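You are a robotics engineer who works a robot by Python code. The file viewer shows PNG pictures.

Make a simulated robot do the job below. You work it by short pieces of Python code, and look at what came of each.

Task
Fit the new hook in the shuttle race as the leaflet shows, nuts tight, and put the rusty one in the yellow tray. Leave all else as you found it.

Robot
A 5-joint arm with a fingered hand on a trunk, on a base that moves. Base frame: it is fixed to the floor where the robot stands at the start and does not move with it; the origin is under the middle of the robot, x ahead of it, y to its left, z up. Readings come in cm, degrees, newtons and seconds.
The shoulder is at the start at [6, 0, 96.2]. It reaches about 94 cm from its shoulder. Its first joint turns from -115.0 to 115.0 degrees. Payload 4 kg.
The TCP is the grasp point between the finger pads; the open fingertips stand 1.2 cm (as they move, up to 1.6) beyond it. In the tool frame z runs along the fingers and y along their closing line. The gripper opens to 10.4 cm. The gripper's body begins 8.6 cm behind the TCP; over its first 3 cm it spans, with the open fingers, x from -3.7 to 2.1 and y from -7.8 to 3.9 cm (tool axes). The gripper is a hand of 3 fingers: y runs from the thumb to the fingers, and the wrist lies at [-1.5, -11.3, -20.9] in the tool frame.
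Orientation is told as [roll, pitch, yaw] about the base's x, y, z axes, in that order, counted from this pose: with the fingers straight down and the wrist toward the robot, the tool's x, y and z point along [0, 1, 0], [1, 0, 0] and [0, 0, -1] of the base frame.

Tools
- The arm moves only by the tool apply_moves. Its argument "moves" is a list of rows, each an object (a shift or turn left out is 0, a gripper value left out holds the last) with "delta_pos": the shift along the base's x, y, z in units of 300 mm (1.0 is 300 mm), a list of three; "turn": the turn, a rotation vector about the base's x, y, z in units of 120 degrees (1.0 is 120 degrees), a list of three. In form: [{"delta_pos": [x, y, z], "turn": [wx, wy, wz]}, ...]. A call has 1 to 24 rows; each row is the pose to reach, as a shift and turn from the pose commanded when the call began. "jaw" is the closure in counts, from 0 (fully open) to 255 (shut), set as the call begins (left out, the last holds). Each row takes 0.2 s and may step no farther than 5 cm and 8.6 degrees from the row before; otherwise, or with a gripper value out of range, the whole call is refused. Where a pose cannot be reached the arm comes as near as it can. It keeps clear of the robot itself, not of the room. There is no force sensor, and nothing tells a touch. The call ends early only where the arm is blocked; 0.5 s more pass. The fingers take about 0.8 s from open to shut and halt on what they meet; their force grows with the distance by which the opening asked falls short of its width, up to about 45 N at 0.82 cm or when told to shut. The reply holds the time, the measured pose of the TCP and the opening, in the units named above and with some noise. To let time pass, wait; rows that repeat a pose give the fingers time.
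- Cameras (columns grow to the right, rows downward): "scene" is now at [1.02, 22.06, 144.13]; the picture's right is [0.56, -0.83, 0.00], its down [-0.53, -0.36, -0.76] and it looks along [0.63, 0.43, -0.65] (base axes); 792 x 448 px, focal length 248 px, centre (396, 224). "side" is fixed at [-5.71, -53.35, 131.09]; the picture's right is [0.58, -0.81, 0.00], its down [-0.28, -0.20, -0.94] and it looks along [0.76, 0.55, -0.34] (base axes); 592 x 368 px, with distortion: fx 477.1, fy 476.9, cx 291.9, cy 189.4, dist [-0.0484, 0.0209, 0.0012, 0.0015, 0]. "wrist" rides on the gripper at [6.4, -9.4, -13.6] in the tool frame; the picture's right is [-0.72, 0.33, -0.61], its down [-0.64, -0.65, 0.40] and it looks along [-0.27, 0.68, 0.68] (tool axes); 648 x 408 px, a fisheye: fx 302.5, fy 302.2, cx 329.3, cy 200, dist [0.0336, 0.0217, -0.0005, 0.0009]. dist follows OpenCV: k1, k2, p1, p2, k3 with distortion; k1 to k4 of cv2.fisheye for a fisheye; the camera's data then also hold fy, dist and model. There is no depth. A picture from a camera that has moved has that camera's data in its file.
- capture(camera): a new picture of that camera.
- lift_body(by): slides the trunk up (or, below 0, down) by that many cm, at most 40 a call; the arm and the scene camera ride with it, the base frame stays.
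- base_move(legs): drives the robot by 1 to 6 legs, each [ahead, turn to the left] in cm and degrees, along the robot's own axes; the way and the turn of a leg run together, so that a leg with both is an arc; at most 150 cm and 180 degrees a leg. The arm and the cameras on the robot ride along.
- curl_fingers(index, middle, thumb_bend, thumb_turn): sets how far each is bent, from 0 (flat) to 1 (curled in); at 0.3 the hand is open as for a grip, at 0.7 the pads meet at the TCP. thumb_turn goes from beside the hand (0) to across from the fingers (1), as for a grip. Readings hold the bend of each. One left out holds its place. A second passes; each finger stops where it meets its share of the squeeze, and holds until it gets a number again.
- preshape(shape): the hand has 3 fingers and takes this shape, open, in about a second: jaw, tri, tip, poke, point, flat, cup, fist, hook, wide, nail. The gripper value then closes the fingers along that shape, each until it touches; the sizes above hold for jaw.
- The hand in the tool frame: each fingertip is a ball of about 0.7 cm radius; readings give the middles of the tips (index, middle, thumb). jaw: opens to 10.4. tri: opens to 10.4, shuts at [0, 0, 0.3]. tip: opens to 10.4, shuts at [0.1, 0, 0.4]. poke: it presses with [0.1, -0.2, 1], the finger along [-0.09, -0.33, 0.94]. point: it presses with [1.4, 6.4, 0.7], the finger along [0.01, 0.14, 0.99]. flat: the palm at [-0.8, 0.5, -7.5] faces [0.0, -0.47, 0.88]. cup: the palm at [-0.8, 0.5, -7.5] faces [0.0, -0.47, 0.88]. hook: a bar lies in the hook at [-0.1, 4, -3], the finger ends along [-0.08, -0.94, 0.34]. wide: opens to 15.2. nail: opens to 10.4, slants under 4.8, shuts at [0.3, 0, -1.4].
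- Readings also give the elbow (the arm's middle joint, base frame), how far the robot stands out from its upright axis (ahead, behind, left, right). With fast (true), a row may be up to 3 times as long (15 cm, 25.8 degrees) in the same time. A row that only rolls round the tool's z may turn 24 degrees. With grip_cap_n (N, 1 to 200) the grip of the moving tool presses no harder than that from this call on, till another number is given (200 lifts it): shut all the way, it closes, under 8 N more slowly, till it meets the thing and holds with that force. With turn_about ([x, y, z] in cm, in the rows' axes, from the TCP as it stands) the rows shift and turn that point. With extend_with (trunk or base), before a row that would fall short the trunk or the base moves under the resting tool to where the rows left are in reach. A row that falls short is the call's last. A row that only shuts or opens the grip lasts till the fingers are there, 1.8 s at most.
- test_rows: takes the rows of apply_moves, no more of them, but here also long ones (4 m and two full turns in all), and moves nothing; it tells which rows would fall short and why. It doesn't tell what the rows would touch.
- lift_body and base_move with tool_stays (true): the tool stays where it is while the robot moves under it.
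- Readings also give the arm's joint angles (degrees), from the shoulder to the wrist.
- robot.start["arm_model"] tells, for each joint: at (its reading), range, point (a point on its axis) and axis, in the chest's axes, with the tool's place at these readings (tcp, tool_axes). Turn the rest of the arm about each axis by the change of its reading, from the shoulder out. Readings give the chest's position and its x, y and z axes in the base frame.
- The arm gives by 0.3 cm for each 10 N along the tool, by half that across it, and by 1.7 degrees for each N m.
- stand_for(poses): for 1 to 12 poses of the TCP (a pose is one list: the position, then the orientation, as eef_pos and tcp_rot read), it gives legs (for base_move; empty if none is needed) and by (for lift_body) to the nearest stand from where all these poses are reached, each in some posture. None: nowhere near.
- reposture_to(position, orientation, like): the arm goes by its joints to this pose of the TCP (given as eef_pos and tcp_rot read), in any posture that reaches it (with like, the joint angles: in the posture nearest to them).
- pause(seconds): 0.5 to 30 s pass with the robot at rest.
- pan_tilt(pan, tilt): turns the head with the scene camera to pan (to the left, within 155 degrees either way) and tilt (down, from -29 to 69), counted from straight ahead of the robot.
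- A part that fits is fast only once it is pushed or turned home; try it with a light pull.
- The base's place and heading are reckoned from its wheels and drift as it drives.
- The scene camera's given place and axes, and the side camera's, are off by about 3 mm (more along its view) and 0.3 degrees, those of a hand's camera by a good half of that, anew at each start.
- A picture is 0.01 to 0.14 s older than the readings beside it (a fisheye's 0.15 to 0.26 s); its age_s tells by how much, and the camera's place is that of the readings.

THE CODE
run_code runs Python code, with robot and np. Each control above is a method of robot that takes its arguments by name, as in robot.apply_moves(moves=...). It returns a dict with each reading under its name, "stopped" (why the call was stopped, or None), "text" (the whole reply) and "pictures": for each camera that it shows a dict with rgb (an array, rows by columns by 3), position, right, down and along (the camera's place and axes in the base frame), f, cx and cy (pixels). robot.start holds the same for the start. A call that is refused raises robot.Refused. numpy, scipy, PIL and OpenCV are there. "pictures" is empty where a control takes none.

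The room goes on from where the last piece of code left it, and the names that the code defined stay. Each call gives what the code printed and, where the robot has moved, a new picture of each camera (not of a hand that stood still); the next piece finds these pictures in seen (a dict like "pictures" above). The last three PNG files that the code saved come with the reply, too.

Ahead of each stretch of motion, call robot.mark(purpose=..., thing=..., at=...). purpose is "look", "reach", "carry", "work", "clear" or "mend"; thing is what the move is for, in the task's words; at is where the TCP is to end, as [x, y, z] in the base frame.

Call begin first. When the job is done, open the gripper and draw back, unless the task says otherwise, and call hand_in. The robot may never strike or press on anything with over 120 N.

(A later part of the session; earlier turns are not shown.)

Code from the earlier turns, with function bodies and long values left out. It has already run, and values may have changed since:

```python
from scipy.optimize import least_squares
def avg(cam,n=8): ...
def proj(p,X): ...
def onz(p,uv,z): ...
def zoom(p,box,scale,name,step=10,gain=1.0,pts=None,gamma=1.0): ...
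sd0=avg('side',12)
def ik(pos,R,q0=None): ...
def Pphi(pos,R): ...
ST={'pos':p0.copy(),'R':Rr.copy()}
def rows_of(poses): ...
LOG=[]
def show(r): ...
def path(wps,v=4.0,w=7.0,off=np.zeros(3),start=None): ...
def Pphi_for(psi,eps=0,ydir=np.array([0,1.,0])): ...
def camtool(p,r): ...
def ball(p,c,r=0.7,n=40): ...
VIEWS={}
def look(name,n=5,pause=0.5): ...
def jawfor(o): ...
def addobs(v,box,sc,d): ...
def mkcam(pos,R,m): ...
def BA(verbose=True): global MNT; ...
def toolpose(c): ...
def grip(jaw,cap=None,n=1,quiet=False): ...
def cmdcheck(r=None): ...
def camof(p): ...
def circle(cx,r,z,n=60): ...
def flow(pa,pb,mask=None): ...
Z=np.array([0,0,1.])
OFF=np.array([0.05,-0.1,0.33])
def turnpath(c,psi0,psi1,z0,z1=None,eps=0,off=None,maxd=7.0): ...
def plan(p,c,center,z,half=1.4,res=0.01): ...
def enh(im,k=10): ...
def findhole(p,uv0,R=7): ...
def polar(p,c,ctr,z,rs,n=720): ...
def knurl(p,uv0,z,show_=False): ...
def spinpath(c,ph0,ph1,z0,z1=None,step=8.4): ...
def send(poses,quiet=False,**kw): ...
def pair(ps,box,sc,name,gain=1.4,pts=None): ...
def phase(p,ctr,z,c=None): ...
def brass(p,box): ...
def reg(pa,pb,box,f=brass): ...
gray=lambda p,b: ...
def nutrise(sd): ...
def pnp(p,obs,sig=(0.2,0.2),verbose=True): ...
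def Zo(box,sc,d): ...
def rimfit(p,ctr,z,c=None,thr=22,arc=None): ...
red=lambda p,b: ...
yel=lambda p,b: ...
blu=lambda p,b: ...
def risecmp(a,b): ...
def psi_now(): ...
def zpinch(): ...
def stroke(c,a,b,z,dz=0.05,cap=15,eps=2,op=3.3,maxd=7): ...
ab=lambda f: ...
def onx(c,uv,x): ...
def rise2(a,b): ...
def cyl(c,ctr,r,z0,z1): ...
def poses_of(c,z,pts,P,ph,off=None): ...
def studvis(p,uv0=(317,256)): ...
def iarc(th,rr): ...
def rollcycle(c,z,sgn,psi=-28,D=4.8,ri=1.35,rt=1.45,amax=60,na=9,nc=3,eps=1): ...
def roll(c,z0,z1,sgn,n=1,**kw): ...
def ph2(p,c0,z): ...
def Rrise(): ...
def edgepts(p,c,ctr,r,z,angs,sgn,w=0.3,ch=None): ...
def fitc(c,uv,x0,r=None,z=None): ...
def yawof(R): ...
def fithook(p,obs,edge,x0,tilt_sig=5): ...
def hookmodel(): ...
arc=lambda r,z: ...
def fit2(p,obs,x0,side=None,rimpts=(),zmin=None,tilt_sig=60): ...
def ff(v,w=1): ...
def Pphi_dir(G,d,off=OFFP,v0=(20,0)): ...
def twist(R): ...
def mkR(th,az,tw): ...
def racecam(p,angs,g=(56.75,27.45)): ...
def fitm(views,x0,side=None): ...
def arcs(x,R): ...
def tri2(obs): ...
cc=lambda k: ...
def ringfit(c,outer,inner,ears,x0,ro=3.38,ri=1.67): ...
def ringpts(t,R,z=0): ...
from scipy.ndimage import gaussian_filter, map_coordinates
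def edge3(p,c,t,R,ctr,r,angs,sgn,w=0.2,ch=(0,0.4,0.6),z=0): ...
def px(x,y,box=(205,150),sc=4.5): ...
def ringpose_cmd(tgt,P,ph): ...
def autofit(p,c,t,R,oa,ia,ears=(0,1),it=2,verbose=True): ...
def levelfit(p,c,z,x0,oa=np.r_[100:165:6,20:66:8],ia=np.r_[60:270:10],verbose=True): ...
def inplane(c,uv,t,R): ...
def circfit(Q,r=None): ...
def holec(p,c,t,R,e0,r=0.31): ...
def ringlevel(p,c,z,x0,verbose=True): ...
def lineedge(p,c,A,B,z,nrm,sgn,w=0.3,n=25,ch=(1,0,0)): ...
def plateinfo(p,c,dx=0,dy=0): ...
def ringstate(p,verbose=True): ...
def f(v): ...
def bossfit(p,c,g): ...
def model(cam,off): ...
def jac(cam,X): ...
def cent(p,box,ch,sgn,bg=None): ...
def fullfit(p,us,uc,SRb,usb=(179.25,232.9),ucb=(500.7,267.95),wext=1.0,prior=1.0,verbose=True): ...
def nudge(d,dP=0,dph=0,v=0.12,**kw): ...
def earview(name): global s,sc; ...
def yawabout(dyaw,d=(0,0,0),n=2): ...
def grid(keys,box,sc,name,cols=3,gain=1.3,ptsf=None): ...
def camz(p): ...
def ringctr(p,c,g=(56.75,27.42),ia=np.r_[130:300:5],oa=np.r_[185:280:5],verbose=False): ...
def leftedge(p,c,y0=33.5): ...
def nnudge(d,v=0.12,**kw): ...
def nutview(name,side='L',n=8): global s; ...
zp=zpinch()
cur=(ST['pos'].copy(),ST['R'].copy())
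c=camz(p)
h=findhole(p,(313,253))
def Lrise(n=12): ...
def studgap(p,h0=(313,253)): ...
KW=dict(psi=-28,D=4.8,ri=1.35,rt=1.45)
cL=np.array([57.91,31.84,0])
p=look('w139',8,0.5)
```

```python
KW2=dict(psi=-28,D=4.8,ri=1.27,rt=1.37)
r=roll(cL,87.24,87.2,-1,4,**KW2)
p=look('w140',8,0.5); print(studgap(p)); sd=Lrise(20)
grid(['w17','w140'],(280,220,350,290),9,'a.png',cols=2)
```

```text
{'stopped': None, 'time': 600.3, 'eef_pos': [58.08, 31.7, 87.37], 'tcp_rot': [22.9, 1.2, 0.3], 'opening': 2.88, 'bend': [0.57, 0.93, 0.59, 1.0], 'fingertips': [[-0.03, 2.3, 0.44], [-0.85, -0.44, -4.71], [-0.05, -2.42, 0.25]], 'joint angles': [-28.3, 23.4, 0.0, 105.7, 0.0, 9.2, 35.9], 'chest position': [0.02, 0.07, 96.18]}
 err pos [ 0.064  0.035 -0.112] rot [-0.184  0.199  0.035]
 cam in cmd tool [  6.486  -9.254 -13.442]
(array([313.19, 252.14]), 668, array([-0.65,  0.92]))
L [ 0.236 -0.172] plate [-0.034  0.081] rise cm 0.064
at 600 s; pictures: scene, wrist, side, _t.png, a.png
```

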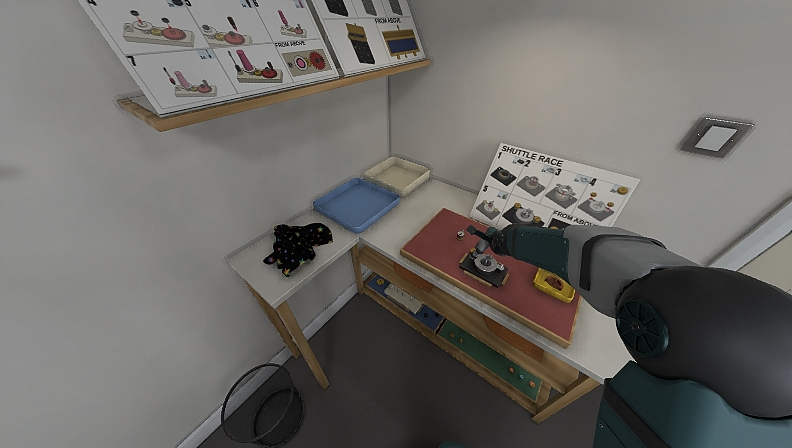

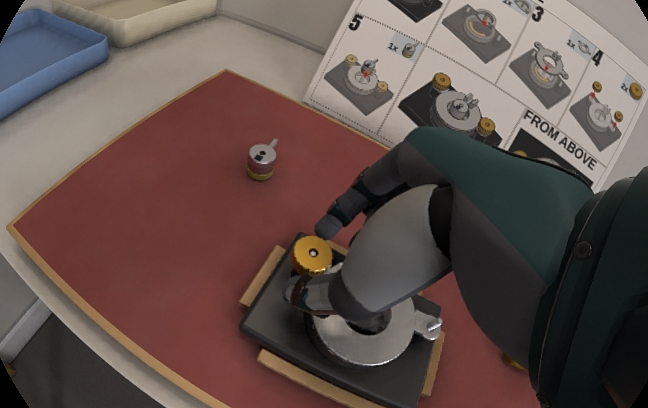

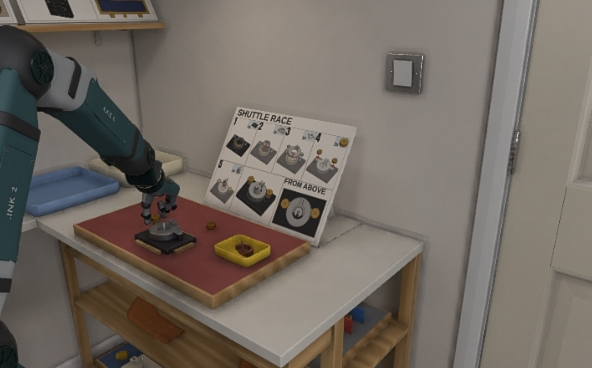

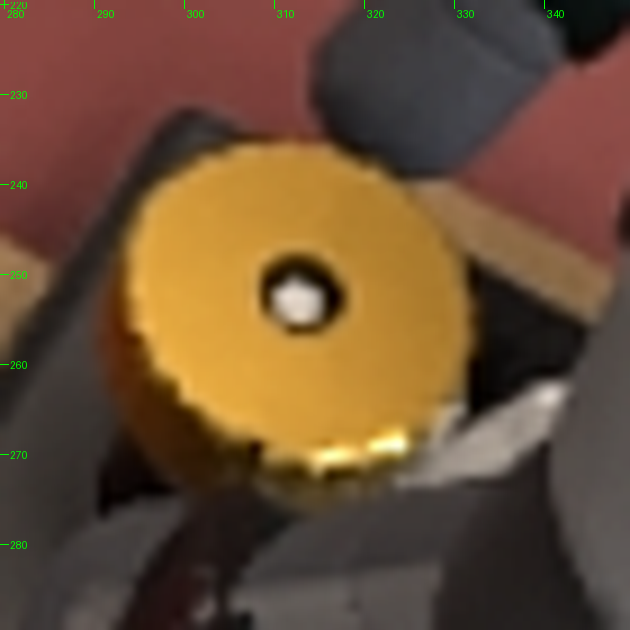

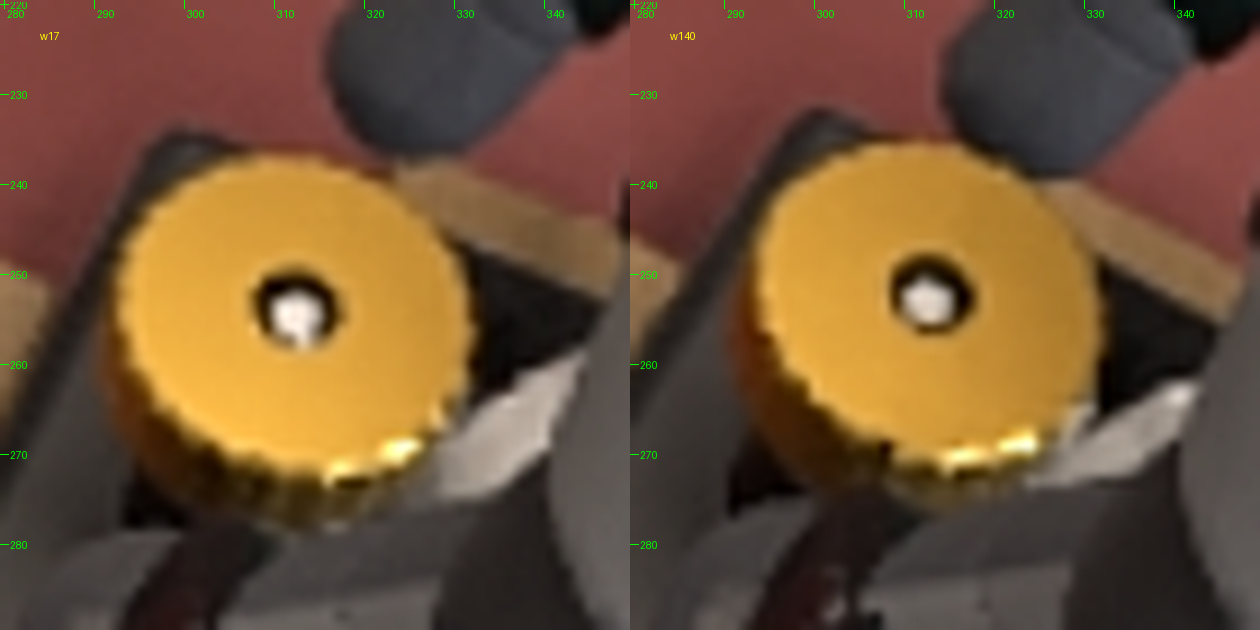

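```python
print(ph2(VIEWS['w140'],cL,87.56))
r=roll(cL,87.2,87.2,-1,1,**KW2)
p=look('w141',12,0.5); print(studgap(p)); sd=Lrise(20)
print(ph2(p,cL,87.56))
grid(['w140','w141'],(280,220,350,290),9,'a.png',cols=2)
```

```text
(array([58.014, 31.883, 87.56 ]), (np.float64(11.7), 927, 329, np.float64(1.0)))
{'stopped': None, 'time': 607.1, 'eef_pos': [58.19, 31.84, 87.38], 'tcp_rot': [23.0, 1.2, 0.3], 'opening': 3.08, 'bend': [0.58, 0.93, 0.57, 1.0], 'fingertips': [[-0.01, 2.21, 0.35], [-0.85, -0.44, -4.71], [0.04, -2.36, 0.3]], 'joint angles': [-28.3, 23.5, 0.0, 105.7, 0.0, 9.2, 36.0], 'chest position': [0.02, 0.08, 96.18]}
 err pos [ 0.174  0.175 -0.102] rot [-0.084  0.2    0.033]
 cam in cmd tool [  6.521  -9.243 -13.395]
(array([314.21, 252.42]), 806, array([-0.67,  0.71]))
L [ 0.627 -0.143] plate [-0.038  0.073] rise cm 0.054
(array([58.027, 31.823, 87.56 ]), (np.float64(1.0), 1107, 361, np.float64(1.0)))
at 607 s; pictures: scene, wrist, side, _t.png, a.png
```

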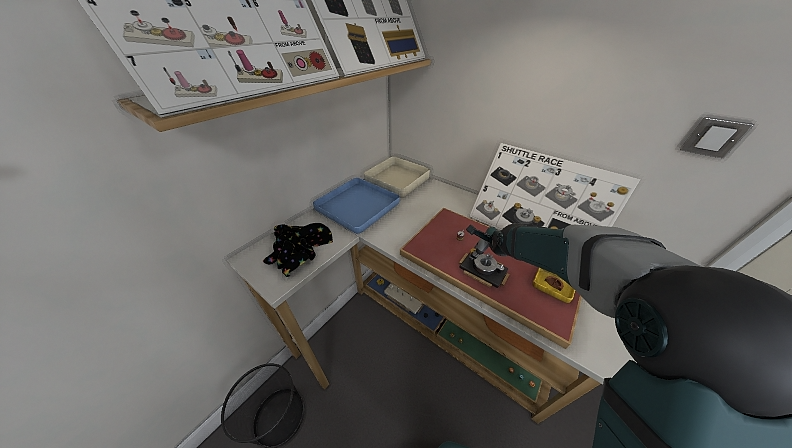

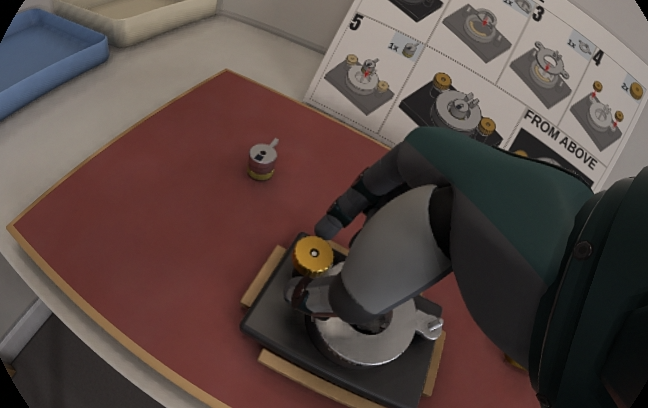

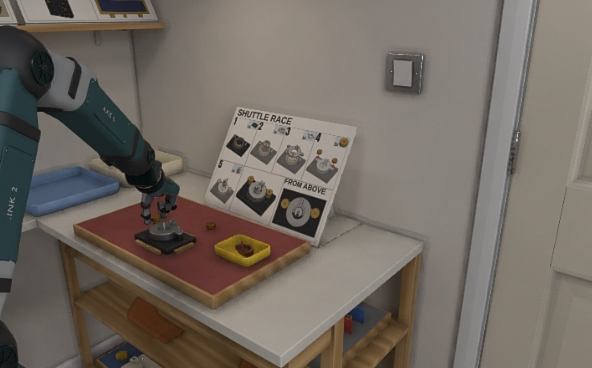

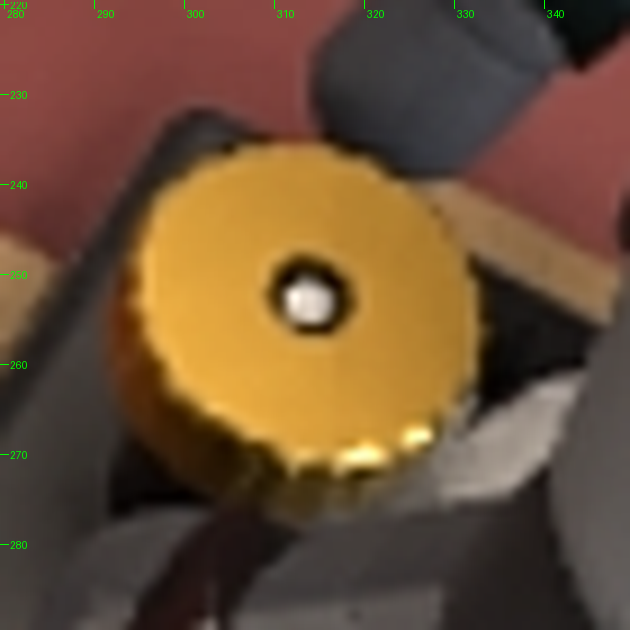

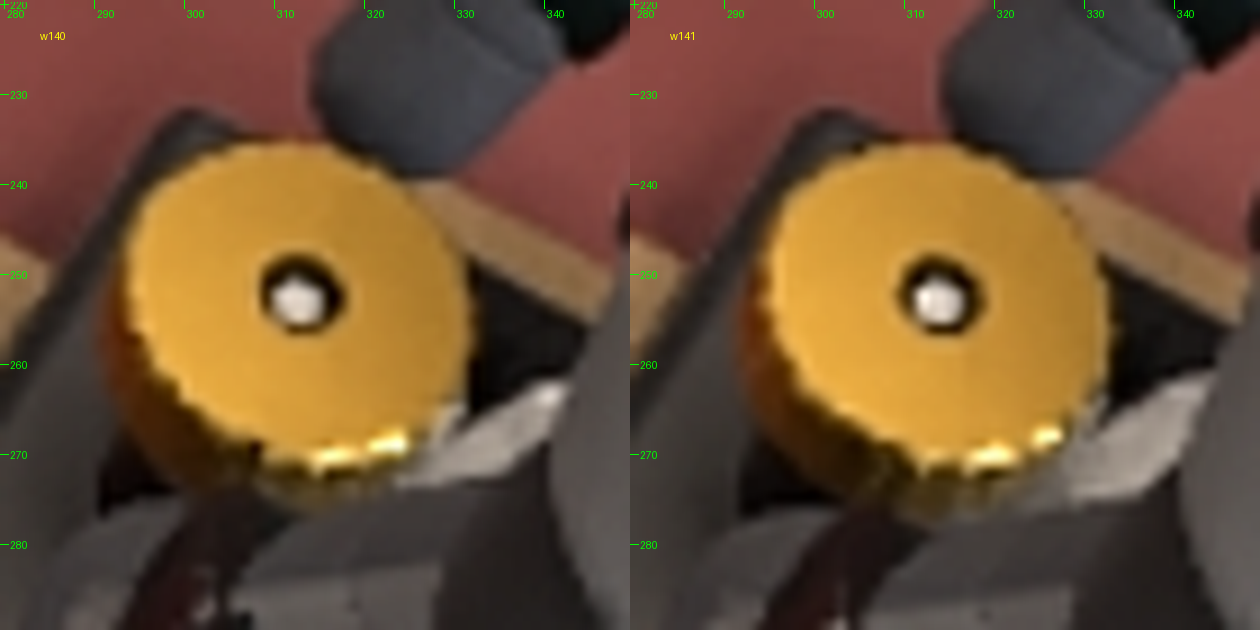

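```python
def tight(c,a,b,z,cap,name,zt=87.54,op=3.2,back=-28):
    cur=(ST['pos'].copy(),ST['R'].copy())
    send(turnpath(c,psi_now(),a,zpinch(),z,eps=1,maxd=8.3),jaw=jawfor(op),quiet=True)
    r1=grip(255,cap,n=2,quiet=True)
    r2=send(turnpath(c,a,b,z,z,eps=1,maxd=5),quiet=True)
    print('opening',r1['opening'],r2['opening'],'tips',r2['fingertips'][0],r2['fingertips'][2])
    p=look(name+'c',6,0); print('gripped',ph2(p,c,zt))
    grip(jawfor(op),cap,n=2,quiet=True)
    p=look(name,10,0); print('open',ph2(p,c,zt),studgap(p))
    return p
cL=np.array([57.95,31.84,0])
robot.mark(purpose='work',thing='left nut',at=[58.0,31.7,87.4])
p=tight(cL,2,-35,87.15,25,'w142')
grid(['w141','w142c','w142'],(280,220,350,290),7,'a.png',cols=3)
```

```text
opening 1.7 1.64 tips [-0.07, 1.51, 0.36] [0.03, -1.7, 0.27]
{'stopped': None, 'time': 612.9, 'eef_pos': [58.06, 31.74, 87.33], 'tcp_rot': [31.2, 0.7, -7.0], 'opening': 1.64, 'bend': [0.63, 1.0, 0.62, 1.0], 'fingertips': [[-0.07, 1.51, 0.36], [-0.78, -0.17, -5.88], [0.03, -1.7, 0.27]], 'joint angles': [-28.0, 22.6, 0.0, 110.5, 0.0, 0.7, 45.7], 'chest position': [0.02, 0.07, 96.19]}
 err pos [ 0.033  0.125 -0.075] rot [ 0.025 -0.305  0.048]
 cam in cmd tool [  6.503  -9.271 -13.358]
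gripped (array([57.979, 31.826, 87.54 ]), (np.float64(5.7), 864, 230, np.float64(0.9)))
{'stopped': None, 'time': 614.2, 'eef_pos': [58.16, 31.73, 87.2], 'tcp_rot': [31.0, 0.9, -6.8], 'opening': 3.25, 'bend': [0.56, 0.94, 0.57, 1.0], 'fingertips': [[0.03, 2.43, 0.4], [-0.87, -0.46, -4.84], [-0.02, -2.42, 0.28]], 'joint angles': [-28.0, 22.6, 0.0, 110.5, 0.0, 0.8, 45.7], 'chest position': [0.02, 0.07, 96.18]}
 err pos [ 0.133  0.115 -0.205] rot [-0.149 -0.083  0.251]
 cam in cmd tool [  6.47   -9.228 -13.332]
open (array([58.02 , 31.885, 87.54 ]), (np.float64(6.9), 1005, 292, np.float64(1.0))) (array([311.99, 252.04]), 833, array([-0.18,  0.81]))
at 614 s; pictures: scene, wrist, side, _t.png, a.png
```

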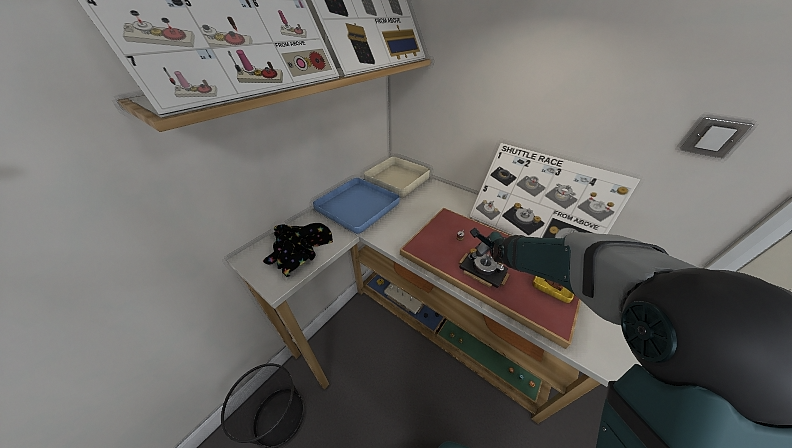

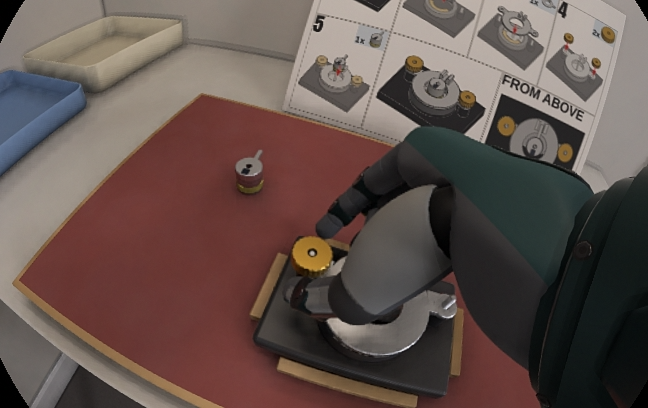

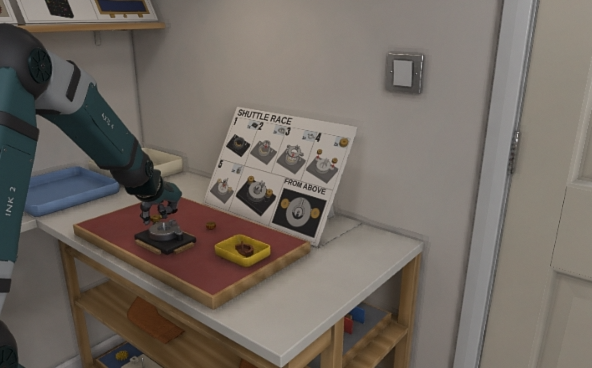

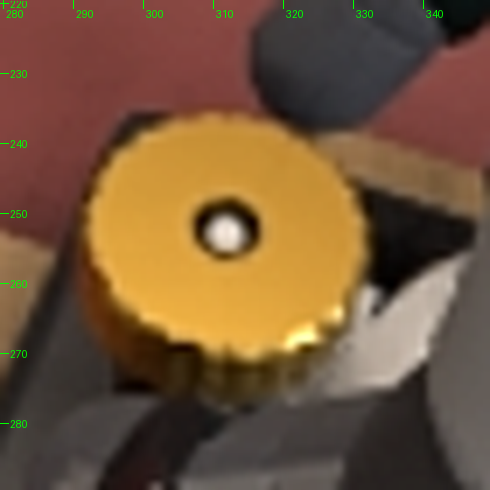

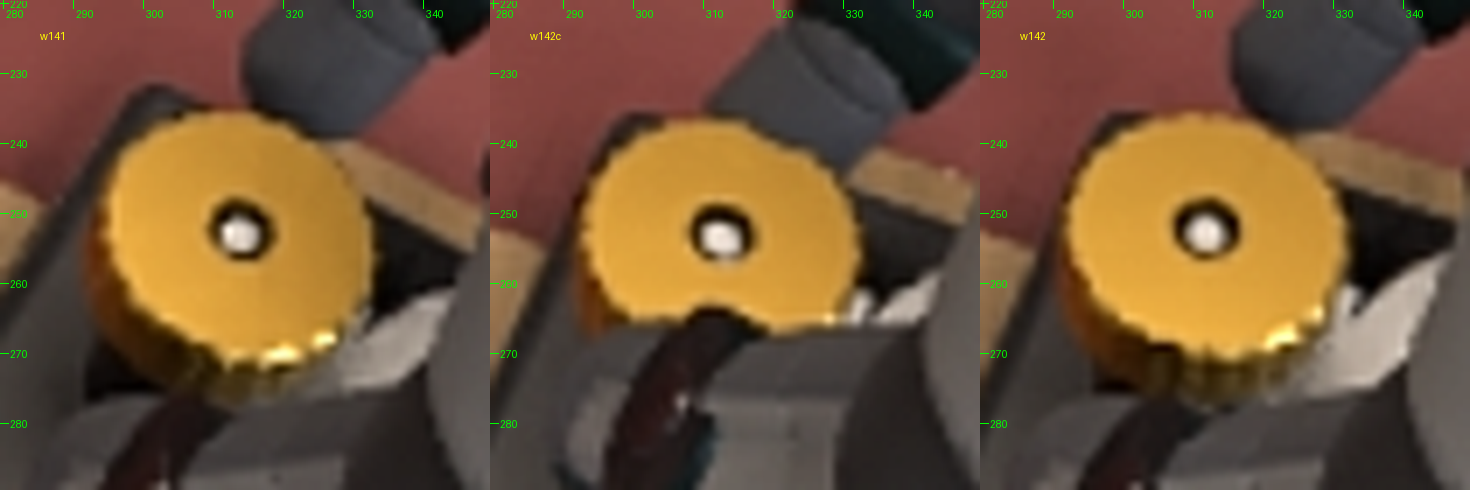

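```python
p=tight(cL,2,-35,87.15,25,'w143')
grid(['w142','w143c','w143'],(280,220,350,290),7,'a.png',cols=3)
```

```text
opening 1.57 1.48 tips [-0.01, 1.37, 0.41] [-0.35, -1.61, 0.26]
{'stopped': None, 'time': 620.2, 'eef_pos': [58.13, 31.69, 87.45], 'tcp_rot': [31.1, 0.8, -6.8], 'opening': 1.48, 'bend': [0.64, 1.0, 0.62, 1.0], 'fingertips': [[-0.01, 1.37, 0.41], [-0.91, -0.28, -5.82], [-0.35, -1.61, 0.26]], 'joint angles': [-28.0, 22.3, 0.0, 110.7, 0.0, 0.8, 45.6], 'chest position': [-0.03, 0.01, 96.17]}
 err pos [0.103 0.075 0.045] rot [-0.062 -0.194  0.25 ]
 cam in cmd tool [  6.343  -9.367 -13.487]
gripped (array([57.906, 32.023, 87.54 ]), (np.float64(5.1), 932, 239, np.float64(0.94)))
{'stopped': None, 'time': 621.5, 'eef_pos': [58.18, 31.87, 87.34], 'tcp_rot': [31.2, 0.8, -6.9], 'opening': 3.24, 'bend': [0.57, 0.94, 0.58, 1.0], 'fingertips': [[0.0, 2.44, 0.3], [-0.95, -0.34, -4.87], [0.02, -2.51, 0.31]], 'joint angles': [-28.0, 22.5, 0.0, 110.5, 0.0, 0.7, 45.8], 'chest position': [-0.07, -0.02, 96.17]}
 err pos [ 0.153  0.255 -0.065] rot [ 0.037 -0.206  0.148]
 cam in cmd tool [  6.511  -9.319 -13.422]
open (array([57.863, 31.88 , 87.54 ]), (np.float64(6.9), 1253, 331, np.float64(1.0))) (array([311.4 , 254.27]), 983, array([-0.08,  0.87]))
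at 622 s; pictures: scene, wrist, side, _t.png, a.png
```

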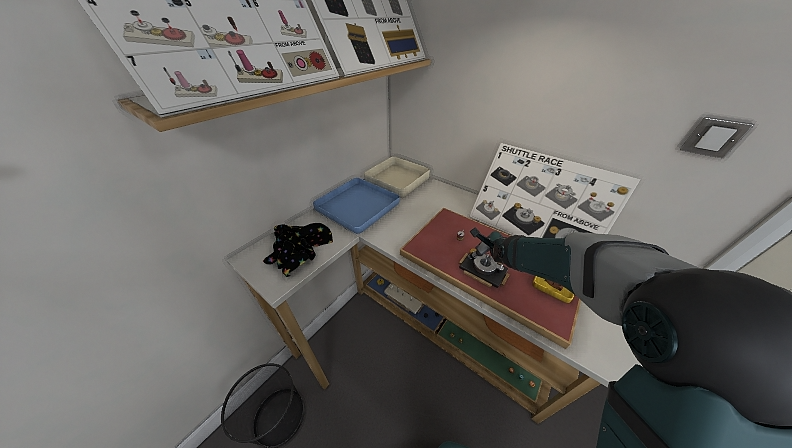

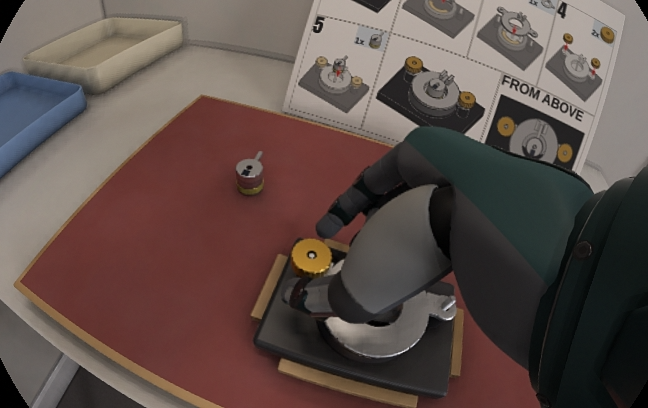

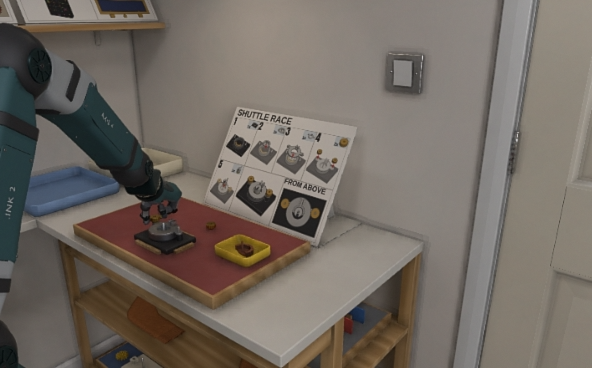

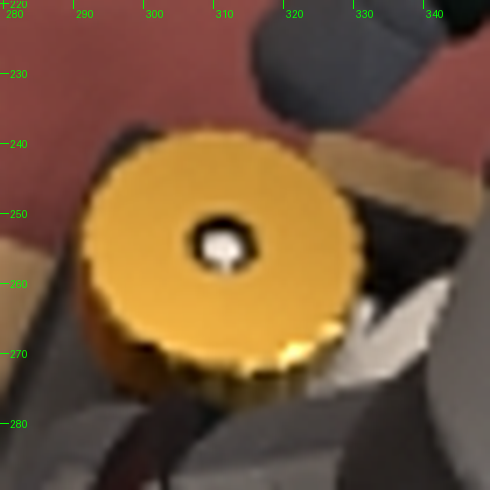

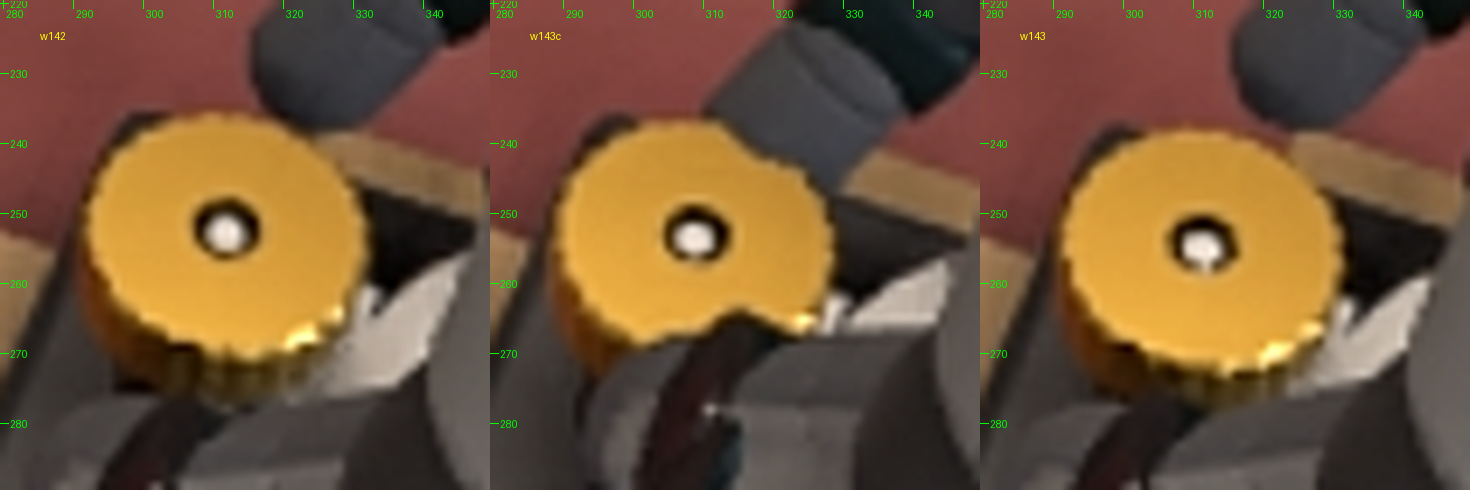

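```python
cL=np.array([57.93,31.86,0])
p=tight(cL,-12,-34,87.08,35,'w144')
grid(['w143','w144c','w144'],(280,220,350,290),7,'a.png',cols=3)
sd=Lrise(20)
```

```text
opening 1.41 1.37 tips [0.1, 1.46, 0.41] [-0.45, -1.51, 0.22]
{'stopped': None, 'time': 626.1, 'eef_pos': [58.15, 31.73, 87.25], 'tcp_rot': [29.7, 0.9, -5.7], 'opening': 1.37, 'bend': [0.64, 1.0, 0.63, 1.0], 'fingertips': [[0.1, 1.46, 0.41], [-0.72, -0.19, -5.88], [-0.45, -1.51, 0.22]], 'joint angles': [-28.0, 22.7, 0.0, 109.8, 0.0, 2.2, 44.1], 'chest position': [-0.09, -0.05, 96.18]}
 err pos [ 0.138  0.087 -0.089] rot [-0.177 -0.082  0.289]
 cam in cmd tool [  6.474  -9.29  -13.442]
gripped (array([57.975, 31.983, 87.54 ]), (np.float64(5.8), 1067, 213, np.float64(0.96)))
{'stopped': None, 'time': 627.6, 'eef_pos': [58.16, 31.75, 87.21], 'tcp_rot': [29.7, 0.8, -5.6], 'opening': 3.2, 'bend': [0.57, 0.93, 0.58, 1.0], 'fingertips': [[0.03, 2.22, 0.4], [-0.91, -0.45, -4.85], [-0.06, -2.44, 0.28]], 'joint angles': [-28.0, 22.8, 0.0, 109.7, 0.0, 2.1, 44.0], 'chest position': [-0.07, -0.02, 96.17]}
 err pos [ 0.148  0.107 -0.129] rot [-0.187 -0.182  0.389]
 cam in cmd tool [  6.503  -9.17  -13.508]
open (array([57.891, 31.909, 87.54 ]), (np.float64(6.4), 1177, 359, np.float64(1.0))) (array([311.73, 252.95]), 1008, array([-0.34,  0.7 ]))
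L [-0.301 -0.022] plate [-0.146  0.079] rise cm 0.026
at 628 s; pictures: scene, wrist, side, _t.png, a.png
```

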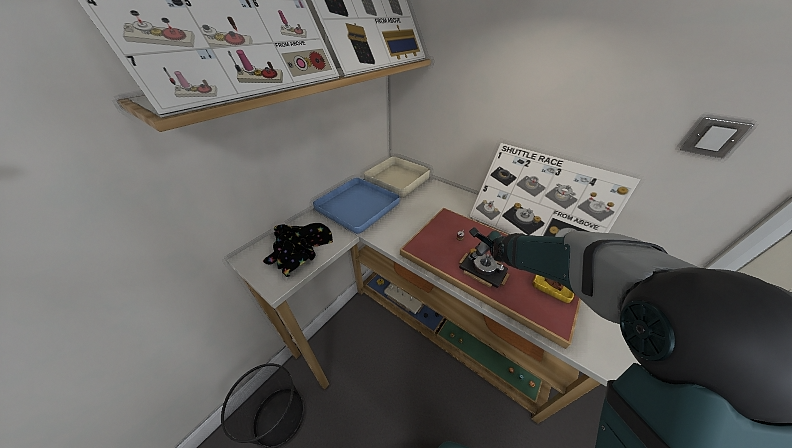

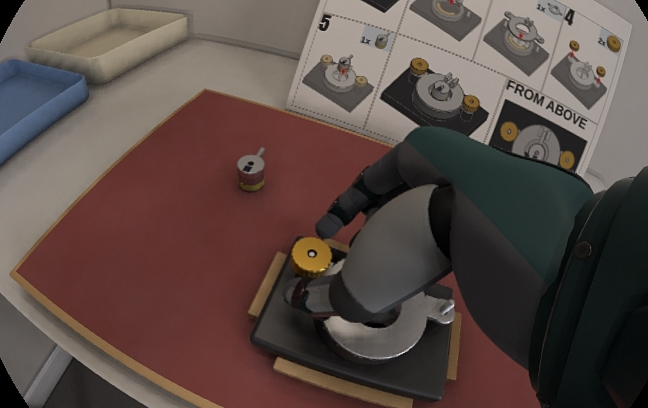

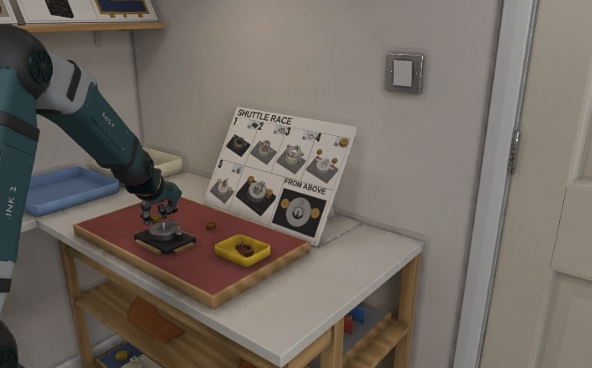

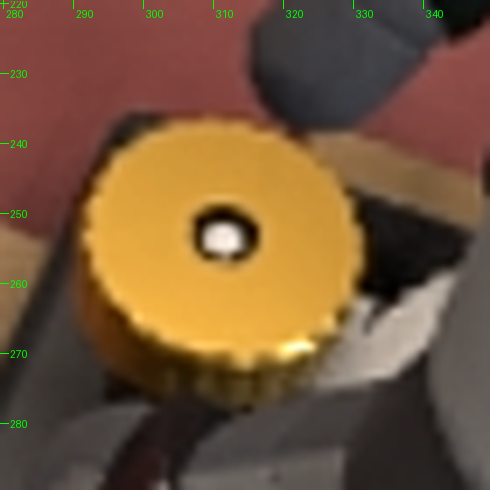

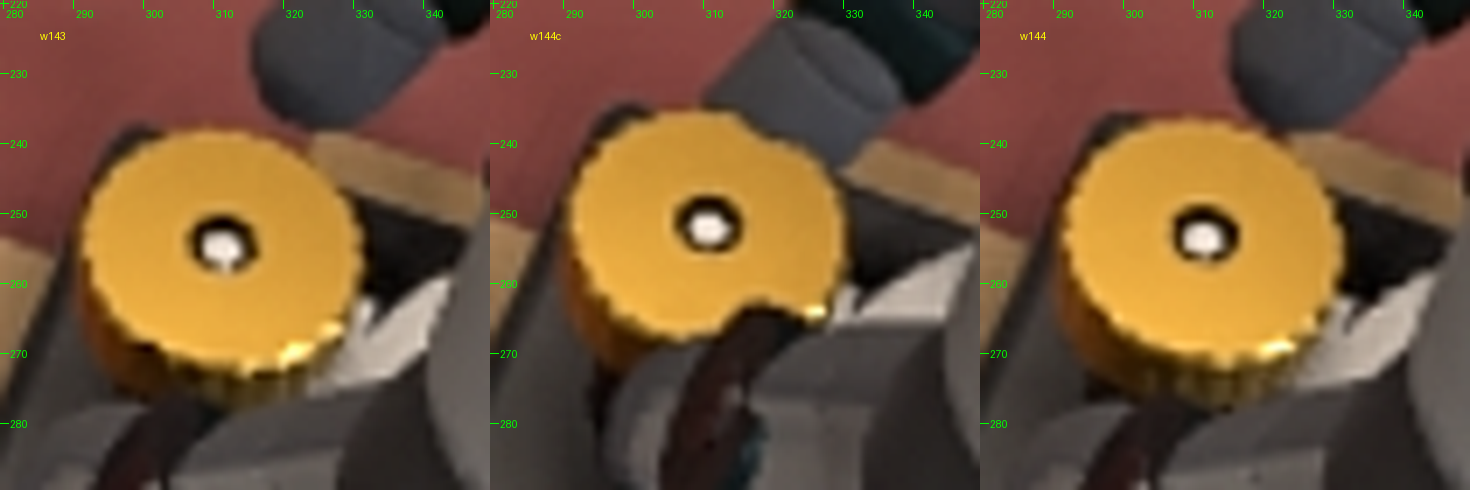

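```python
for l in LOG:
    if l['shape']=='tip' and (40<l['time']<120 or 252<l['time']<272 or l['time']>607): print(l['time'],l['tcp_rot'],'op',l['opening'],'idx',l['fingertips'][0],'th',l['fingertips'][2],l['chest position'])
print('initial phase L',ph2(VIEWS['w17'],cL,87.54),'after',ph2(VIEWS['w20'],cL,87.54),ph2(VIEWS['w26'],cL,87.54))
cR=np.array([57.45,23.05,0]); print('R',ph2(VIEWS['w55'],cR,87.54),ph2(VIEWS['w57'],cR,87.54),ph2(VIEWS['w60'],cR,87.54),studgap(VIEWS['w55']))
```

```text
41.8 [26.9, 1.9, -4.0] op 2.04 idx [0.06, 1.38, 0.33] th [-0.08, -1.8, 0.21] [-0.13, -0.12, 96.2]
45.5 [-13.6, 1.9, 49.4] op 2.02 idx [0.06, 1.38, 0.33] th [0.02, -1.75, 0.25] [-0.1, -0.13, 96.2]
47.3 [-13.5, 1.9, 49.4] op 3.24 idx [0.04, 2.42, 0.41] th [0.0, -2.59, 0.27] [-0.13, -0.1, 96.2]
49.7 [27.2, 1.7, -4.0] op 3.29 idx [0.04, 2.42, 0.41] th [0.0, -2.59, 0.27] [-0.12, -0.1, 96.2]
50.9 [26.9, 2.0, -4.0] op 3.29 idx [0.04, 2.42, 0.41] th [0.0, -2.59, 0.27] [-0.1, -0.09, 96.2]
90.1 [26.9, 2.2, -4.0] op 3.4 idx [-0.09, 2.35, 0.47] th [0.02, -2.37, 0.28] [0.05, -0.0, 96.16]
91.6 [26.8, 2.2, -3.9] op 3.19 idx [-0.09, 2.35, 0.47] th [-0.02, -2.51, 0.32] [0.06, 0.01, 96.16]
93.2 [26.8, 2.1, -3.8] op 1.87 idx [0.01, 1.6, 0.38] th [-0.03, -1.87, 0.32] [0.06, 0.01, 96.16]
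94.6 [26.7, 2.2, -3.9] op 1.87 idx [0.01, 1.6, 0.38] th [-0.06, -1.85, 0.25] [0.08, 0.01, 96.16]
96.1 [26.8, 2.1, -3.8] op 3.1 idx [0.05, 2.22, 0.41] th [-0.15, -2.55, 0.21] [0.05, -0.0, 96.17]
97.4 [26.8, 2.1, -4.0] op 1.89 idx [0.0, 1.5, 0.42] th [0.01, -1.75, 0.3] [0.06, -0.01, 96.16]
100.2 [-13.6, 2.2, 49.7] op 1.85 idx [0.0, 1.5, 0.42] th [0.01, -1.75, 0.3] [0.09, 0.12, 96.11]
104.2 [34.5, 2.0, -10.0] op 3.37 idx [0.02, 2.32, 0.38] th [0.0, -2.46, 0.32] [0.05, 0.14, 96.11]
105.7 [34.5, 2.0, -10.0] op 1.91 idx [-0.04, 1.56, 0.36] th [-0.01, -1.84, 0.3] [0.06, 0.14, 96.11]
108.6 [-13.6, 1.9, 49.7] op 1.84 idx [-0.04, 1.56, 0.36] th [0.02, -1.74, 0.31] [0.05, 0.15, 96.11]
112.1 [34.8, 1.9, -10.1] op 3.4 idx [0.01, 2.33, 0.49] th [-0.02, -2.45, 0.34] [0.05, 0.13, 96.11]
113.6 [34.5, 2.0, -10.1] op 1.84 idx [-0.06, 1.51, 0.49] th [0.0, -1.78, 0.28] [0.05, 0.14, 96.11]
116.5 [-13.6, 1.8, 49.6] op 1.84 idx [-0.06, 1.51, 0.49] th [0.0, -1.78, 0.28] [0.04, 0.15, 96.11]
119.5 [0.0, 12.1, 30.2] op 3.39 idx [0.05, 2.41, 0.39] th [-0.03, -2.51, 0.37] [0.04, 0.14, 96.11]
253.1 [31.1, 1.0, -14.8] op 3.38 idx [0.04, 2.38, 0.34] th [-0.03, -2.51, 0.22] [0.07, -0.1, 96.2]
255.1 [31.1, 1.0, -14.7] op 1.72 idx [0.29, 1.5, 0.36] th [-0.15, -1.56, 0.27] [0.07, -0.08, 96.21]
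258.4 [-17.1, 0.7, 46.7] op 1.27 idx [0.32, 0.82, 0.18] th [0.58, -1.13, 0.18] [-0.23, 0.14, 96.21]
262.0 [19.1, 1.1, -3.2] op 3.1 idx [-0.05, 2.32, 0.36] th [0.0, -2.36, 0.38] [0.01, 0.02, 96.2]
263.3 [25.9, 0.2, -9.7] op 3.1 idx [-0.05, 2.32, 0.36] th [0.0, -2.36, 0.38] [-0.01, 0.01, 96.2]
265.2 [25.8, 0.3, -9.7] op 1.5 idx [0.08, 1.46, 0.42] th [-0.07, -1.57, 0.26] [0.0, 0.03, 96.2]
267.2 [6.9, 0.2, 12.5] op 1.5 idx [0.08, 1.46, 0.42] th [0.12, -1.57, 0.28] [0.0, 0.03, 96.2]
269.4 [19.2, 1.1, -3.4] op 3.45 idx [0.0, 2.26, 0.42] th [0.1, -2.42, 0.31] [0.01, 0.01, 96.2]
608.8 [-1.6, 0.9, 32.3] op 3.08 idx [-0.01, 2.21, 0.35] th [0.04, -2.36, 0.3] [0.02, 0.08, 96.18]
610.3 [-1.5, 0.9, 32.2] op 1.7 idx [-0.07, 1.51, 0.36] th [0.03, -1.7, 0.27] [0.04, 0.06, 96.18]
612.9 [31.2, 0.7, -7.0] op 1.64 idx [-0.07, 1.51, 0.36] th [0.03, -1.7, 0.27] [0.02, 0.07, 96.19]
614.2 [31.0, 0.9, -6.8] op 3.25 idx [0.03, 2.43, 0.4] th [-0.02, -2.42, 0.28] [0.02, 0.07, 96.18]
616.1 [-1.6, 0.8, 32.4] op 3.29 idx [0.03, 2.43, 0.4] th [-0.02, -2.42, 0.28] [0.03, 0.08, 96.18]
617.6 [-1.5, 1.0, 32.2] op 1.57 idx [0.07, 1.33, 0.39] th [-0.24, -1.71, 0.29] [0.05, 0.07, 96.18]
620.2 [31.1, 0.8, -6.8] op 1.48 idx [-0.01, 1.37, 0.41] th [-0.35, -1.61, 0.26] [-0.03, 0.01, 96.17]
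621.5 [31.2, 0.8, -6.9] op 3.24 idx [0.0, 2.44, 0.3] th [0.02, -2.51, 0.31] [-0.07, -0.02, 96.17]
623.0 [8.9, 1.1, 17.3] op 3.23 idx [-0.02, 2.35, 0.4] th [0.15, -2.5, 0.34] [-0.07, -0.01, 96.17]
624.3 [9.0, 1.1, 17.3] op 1.41 idx [-0.1, 1.45, 0.32] th [0.04, -1.69, 0.31] [-0.07, -0.01, 96.17]
626.1 [29.7, 0.9, -5.7] op 1.37 idx [0.1, 1.46, 0.41] th [-0.45, -1.51, 0.22] [-0.09, -0.05, 96.18]
627.6 [29.7, 0.8, -5.6] op 3.2 idx [0.03, 2.22, 0.4] th [-0.06, -2.44, 0.28] [-0.07, -0.02, 96.17]
initial phase L (array([57.975, 31.838, 87.54 ]), (np.float64(12.5), 1232, 362, np.float64(1.0))) after (array([57.927, 31.813, 87.54 ]), (np.float64(7.3), 1404, 247, np.float64(1.0))) (array([57.884, 31.881, 87.54 ]), (np.float64(10.9), 1416, 332, np.float64(1.0)))
R (array([57.53 , 23.074, 87.54 ]), (np.float64(11.8), 1176, 258, np.float64(1.0))) (array([57.485, 22.93 , 87.54 ]), (np.float64(11.4), 864, 283, np.float64(1.0))) (array([57.383, 22.948, 87.54 ]), (np.float64(5.8), 987, 306, np.float64(1.0))) (array([312.68, 252.25]), 708, array([-0.25,  0.75]))
at 628 s; pictures: none, as the robot has not moved
```

```python
PN,phN,_=Pphi_for(-24,0); print(PN,phN)
cur=ST['pos']+ST['R']@OFF
robot.mark(purpose='clear',thing='left nut',at=[58.5,31.4,89.8])
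NB=np.array([67.95,23.95,0])
poses=path([(cur+Z*1.2,None,None,0.7),(cur+np.array([0.8,-0.6,2.5]),None,None,1.4)],off=OFF)
r=send(poses,quiet=True,jaw=jawfor(3.45),grip_cap_n=12)
robot.mark(purpose='reach',thing='right nut',at=[68.0,23.9,84.2])
r=send(path([(NB+np.array([-2.5,2.0,89.0]),PN,phN,2.2),(NB+Z*86.6,PN,phN,1.4),(NB+Z*85.3,PN,phN,0.6)],off=OFF,w=6),quiet=True)
p=look('w145',6,0.5); c=camz(p)
h=findhole(p,proj(c,NB+Z*84.18)); print('hole',onz(c,h,84.18))
zoom(p,(260,205,360,305),8,'a.png',gain=1.3,pts=h)
```

```text
41.20625219717203 30.61638358198464
{'stopped': None, 'time': 631.7, 'eef_pos': [68.21, 23.86, 85.45], 'tcp_rot': [19.4, 0.0, -5.5], 'opening': 3.34, 'bend': [0.56, 0.93, 0.58, 1.0], 'fingertips': [[0.05, 2.45, 0.37], [-0.84, -0.35, -4.71], [0.02, -2.5, 0.26]], 'joint angles': [-18.4, 33.6, 0.0, 92.2, 0.0, 13.1, 30.4], 'chest position': [-0.07, -0.02, 96.17]}
 err pos [ 0.176  0.077 -0.144] rot [-0.202  0.02   0.134]
 cam in cmd tool [  6.562  -9.124 -13.39 ]
hole [67.871 23.945 84.18 ]
at 632 s; pictures: scene, wrist, side, a.png
```

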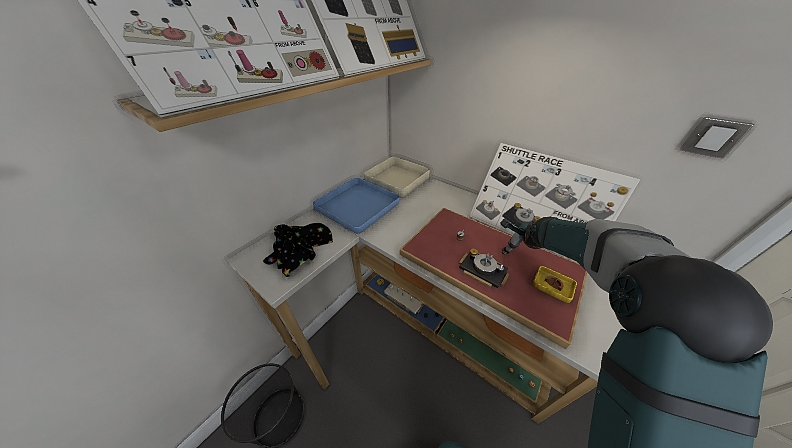

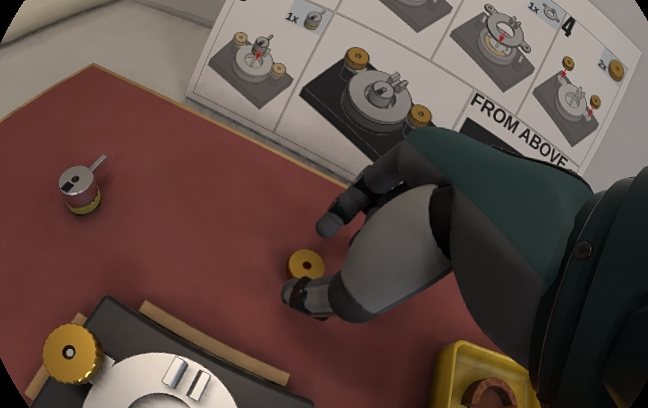

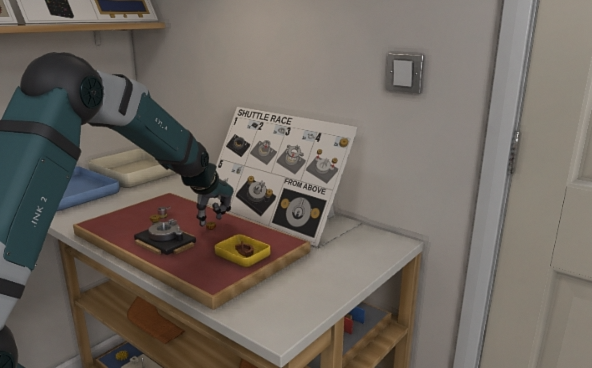

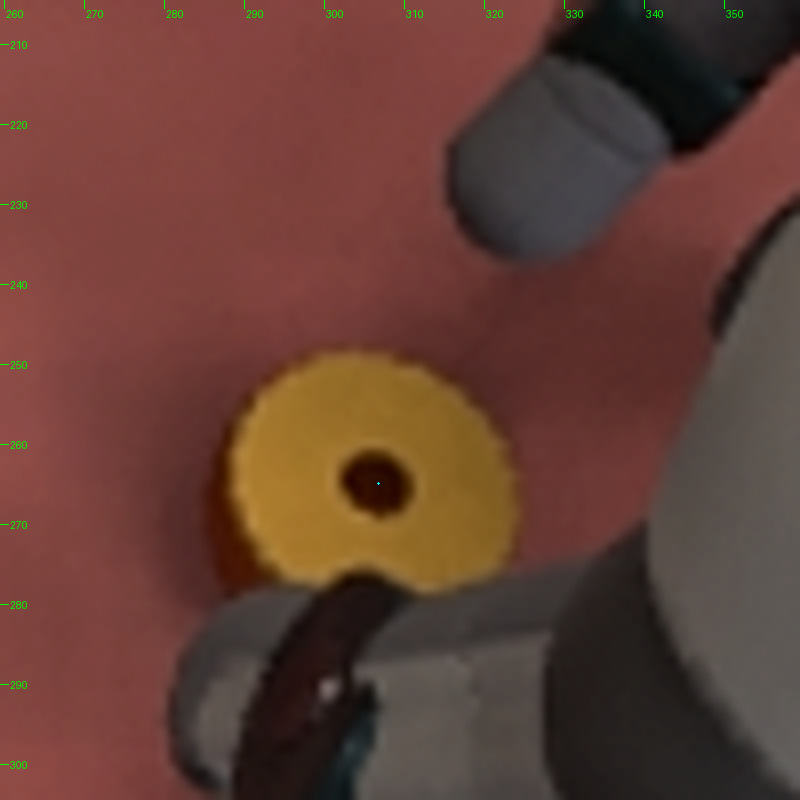

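```python
NB=np.array([67.88,23.95,0])
r=send(path([(NB+Z*84.3,PN,phN,0.6),(NB+Z*83.87,PN,phN,0.25)],off=OFF),quiet=True)
p=look('w146',6,0); c=camz(p); h0=findhole(p,proj(c,NB+Z*84.18)); print('hole',h0,onz(c,h0,84.18))
r=grip(255,12,n=3,quiet=True)
p=look('w147',6,0); h1=findhole(p,h0); print('hole',h1,onz(c,h1,84.18))
grid(['w146','w147'],(270,215,350,295),8,'a.png',cols=2)
ims=[]
for k,zt in(('w55',87.54),('w57',87.54),('w60',87.55),('w68',87.88)):
    q=VIEWS[k]; cq=camz(q); RKW=dict(ia=np.r_[130:290:5]); t,pts=ringctr(q,cq,verbose=True,**RKW); h=findhole(q,proj(cq,[57.45,23.0,zt])); print(k,'nut-ring',(onz(cq,h,zt)-t)[:2].round(3))
grid(['w55','w68','w69'],(200,160,350,320),3.4,'b.png',ptsf=lambda p:ringctr(p,camz(p),**RKW)[1])
```

```text
{'stopped': None, 'time': 632.8, 'eef_pos': [68.13, 23.97, 84.19], 'tcp_rot': [19.5, 0.0, -5.4], 'opening': 3.34, 'bend': [0.56, 0.93, 0.58, 1.0], 'fingertips': [[0.05, 2.45, 0.37], [-0.84, -0.35, -4.71], [0.02, -2.5, 0.26]], 'joint angles': [-18.4, 34.5, 0.0, 93.1, 0.0, 11.3, 30.5], 'chest position': [-0.07, -0.02, 96.17]}
 err pos [0.166 0.187 0.026] rot [-0.102  0.01   0.215]
 cam in cmd tool [  6.639  -9.286 -13.554]
hole [314.025 254.29 ] [67.917 23.909 84.18 ]
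{'stopped': None, 'time': 634.7, 'eef_pos': [68.14, 23.97, 84.19], 'tcp_rot': [19.5, 0.0, -5.4], 'opening': 1.85, 'bend': [0.62, 0.98, 0.64, 1.0], 'fingertips': [[0.02, 1.69, 0.51], [-0.87, -0.32, -5.57], [-0.04, -1.51, 0.19]], 'joint angles': [-18.4, 34.5, 0.0, 93.1, 0.0, 11.3, 30.5], 'chest position': [-0.06, -0.02, 96.17]}
 err pos [0.176 0.187 0.026] rot [-0.102  0.01   0.215]
 cam in cmd tool [  6.636  -9.276 -13.544]
hole [315.912 252.901] [68.054 23.83  84.18 ]
ring [56.84  27.518] r free 1.610 res 0.012
w55 nut-ring [ 0.656 -4.443]
ring [56.828 27.384] r free 1.620 res 0.012
w57 nut-ring [ 0.637 -4.45 ]
ring [56.764 27.401] r free 1.622 res 0.010
w60 nut-ring [ 0.647 -4.459]
ring [56.765 27.372] r free 1.628 res 0.013
w68 nut-ring [ 0.691 -4.398]
at 635 s; pictures: scene, wrist, side, a.png, _t.png, b.png
```

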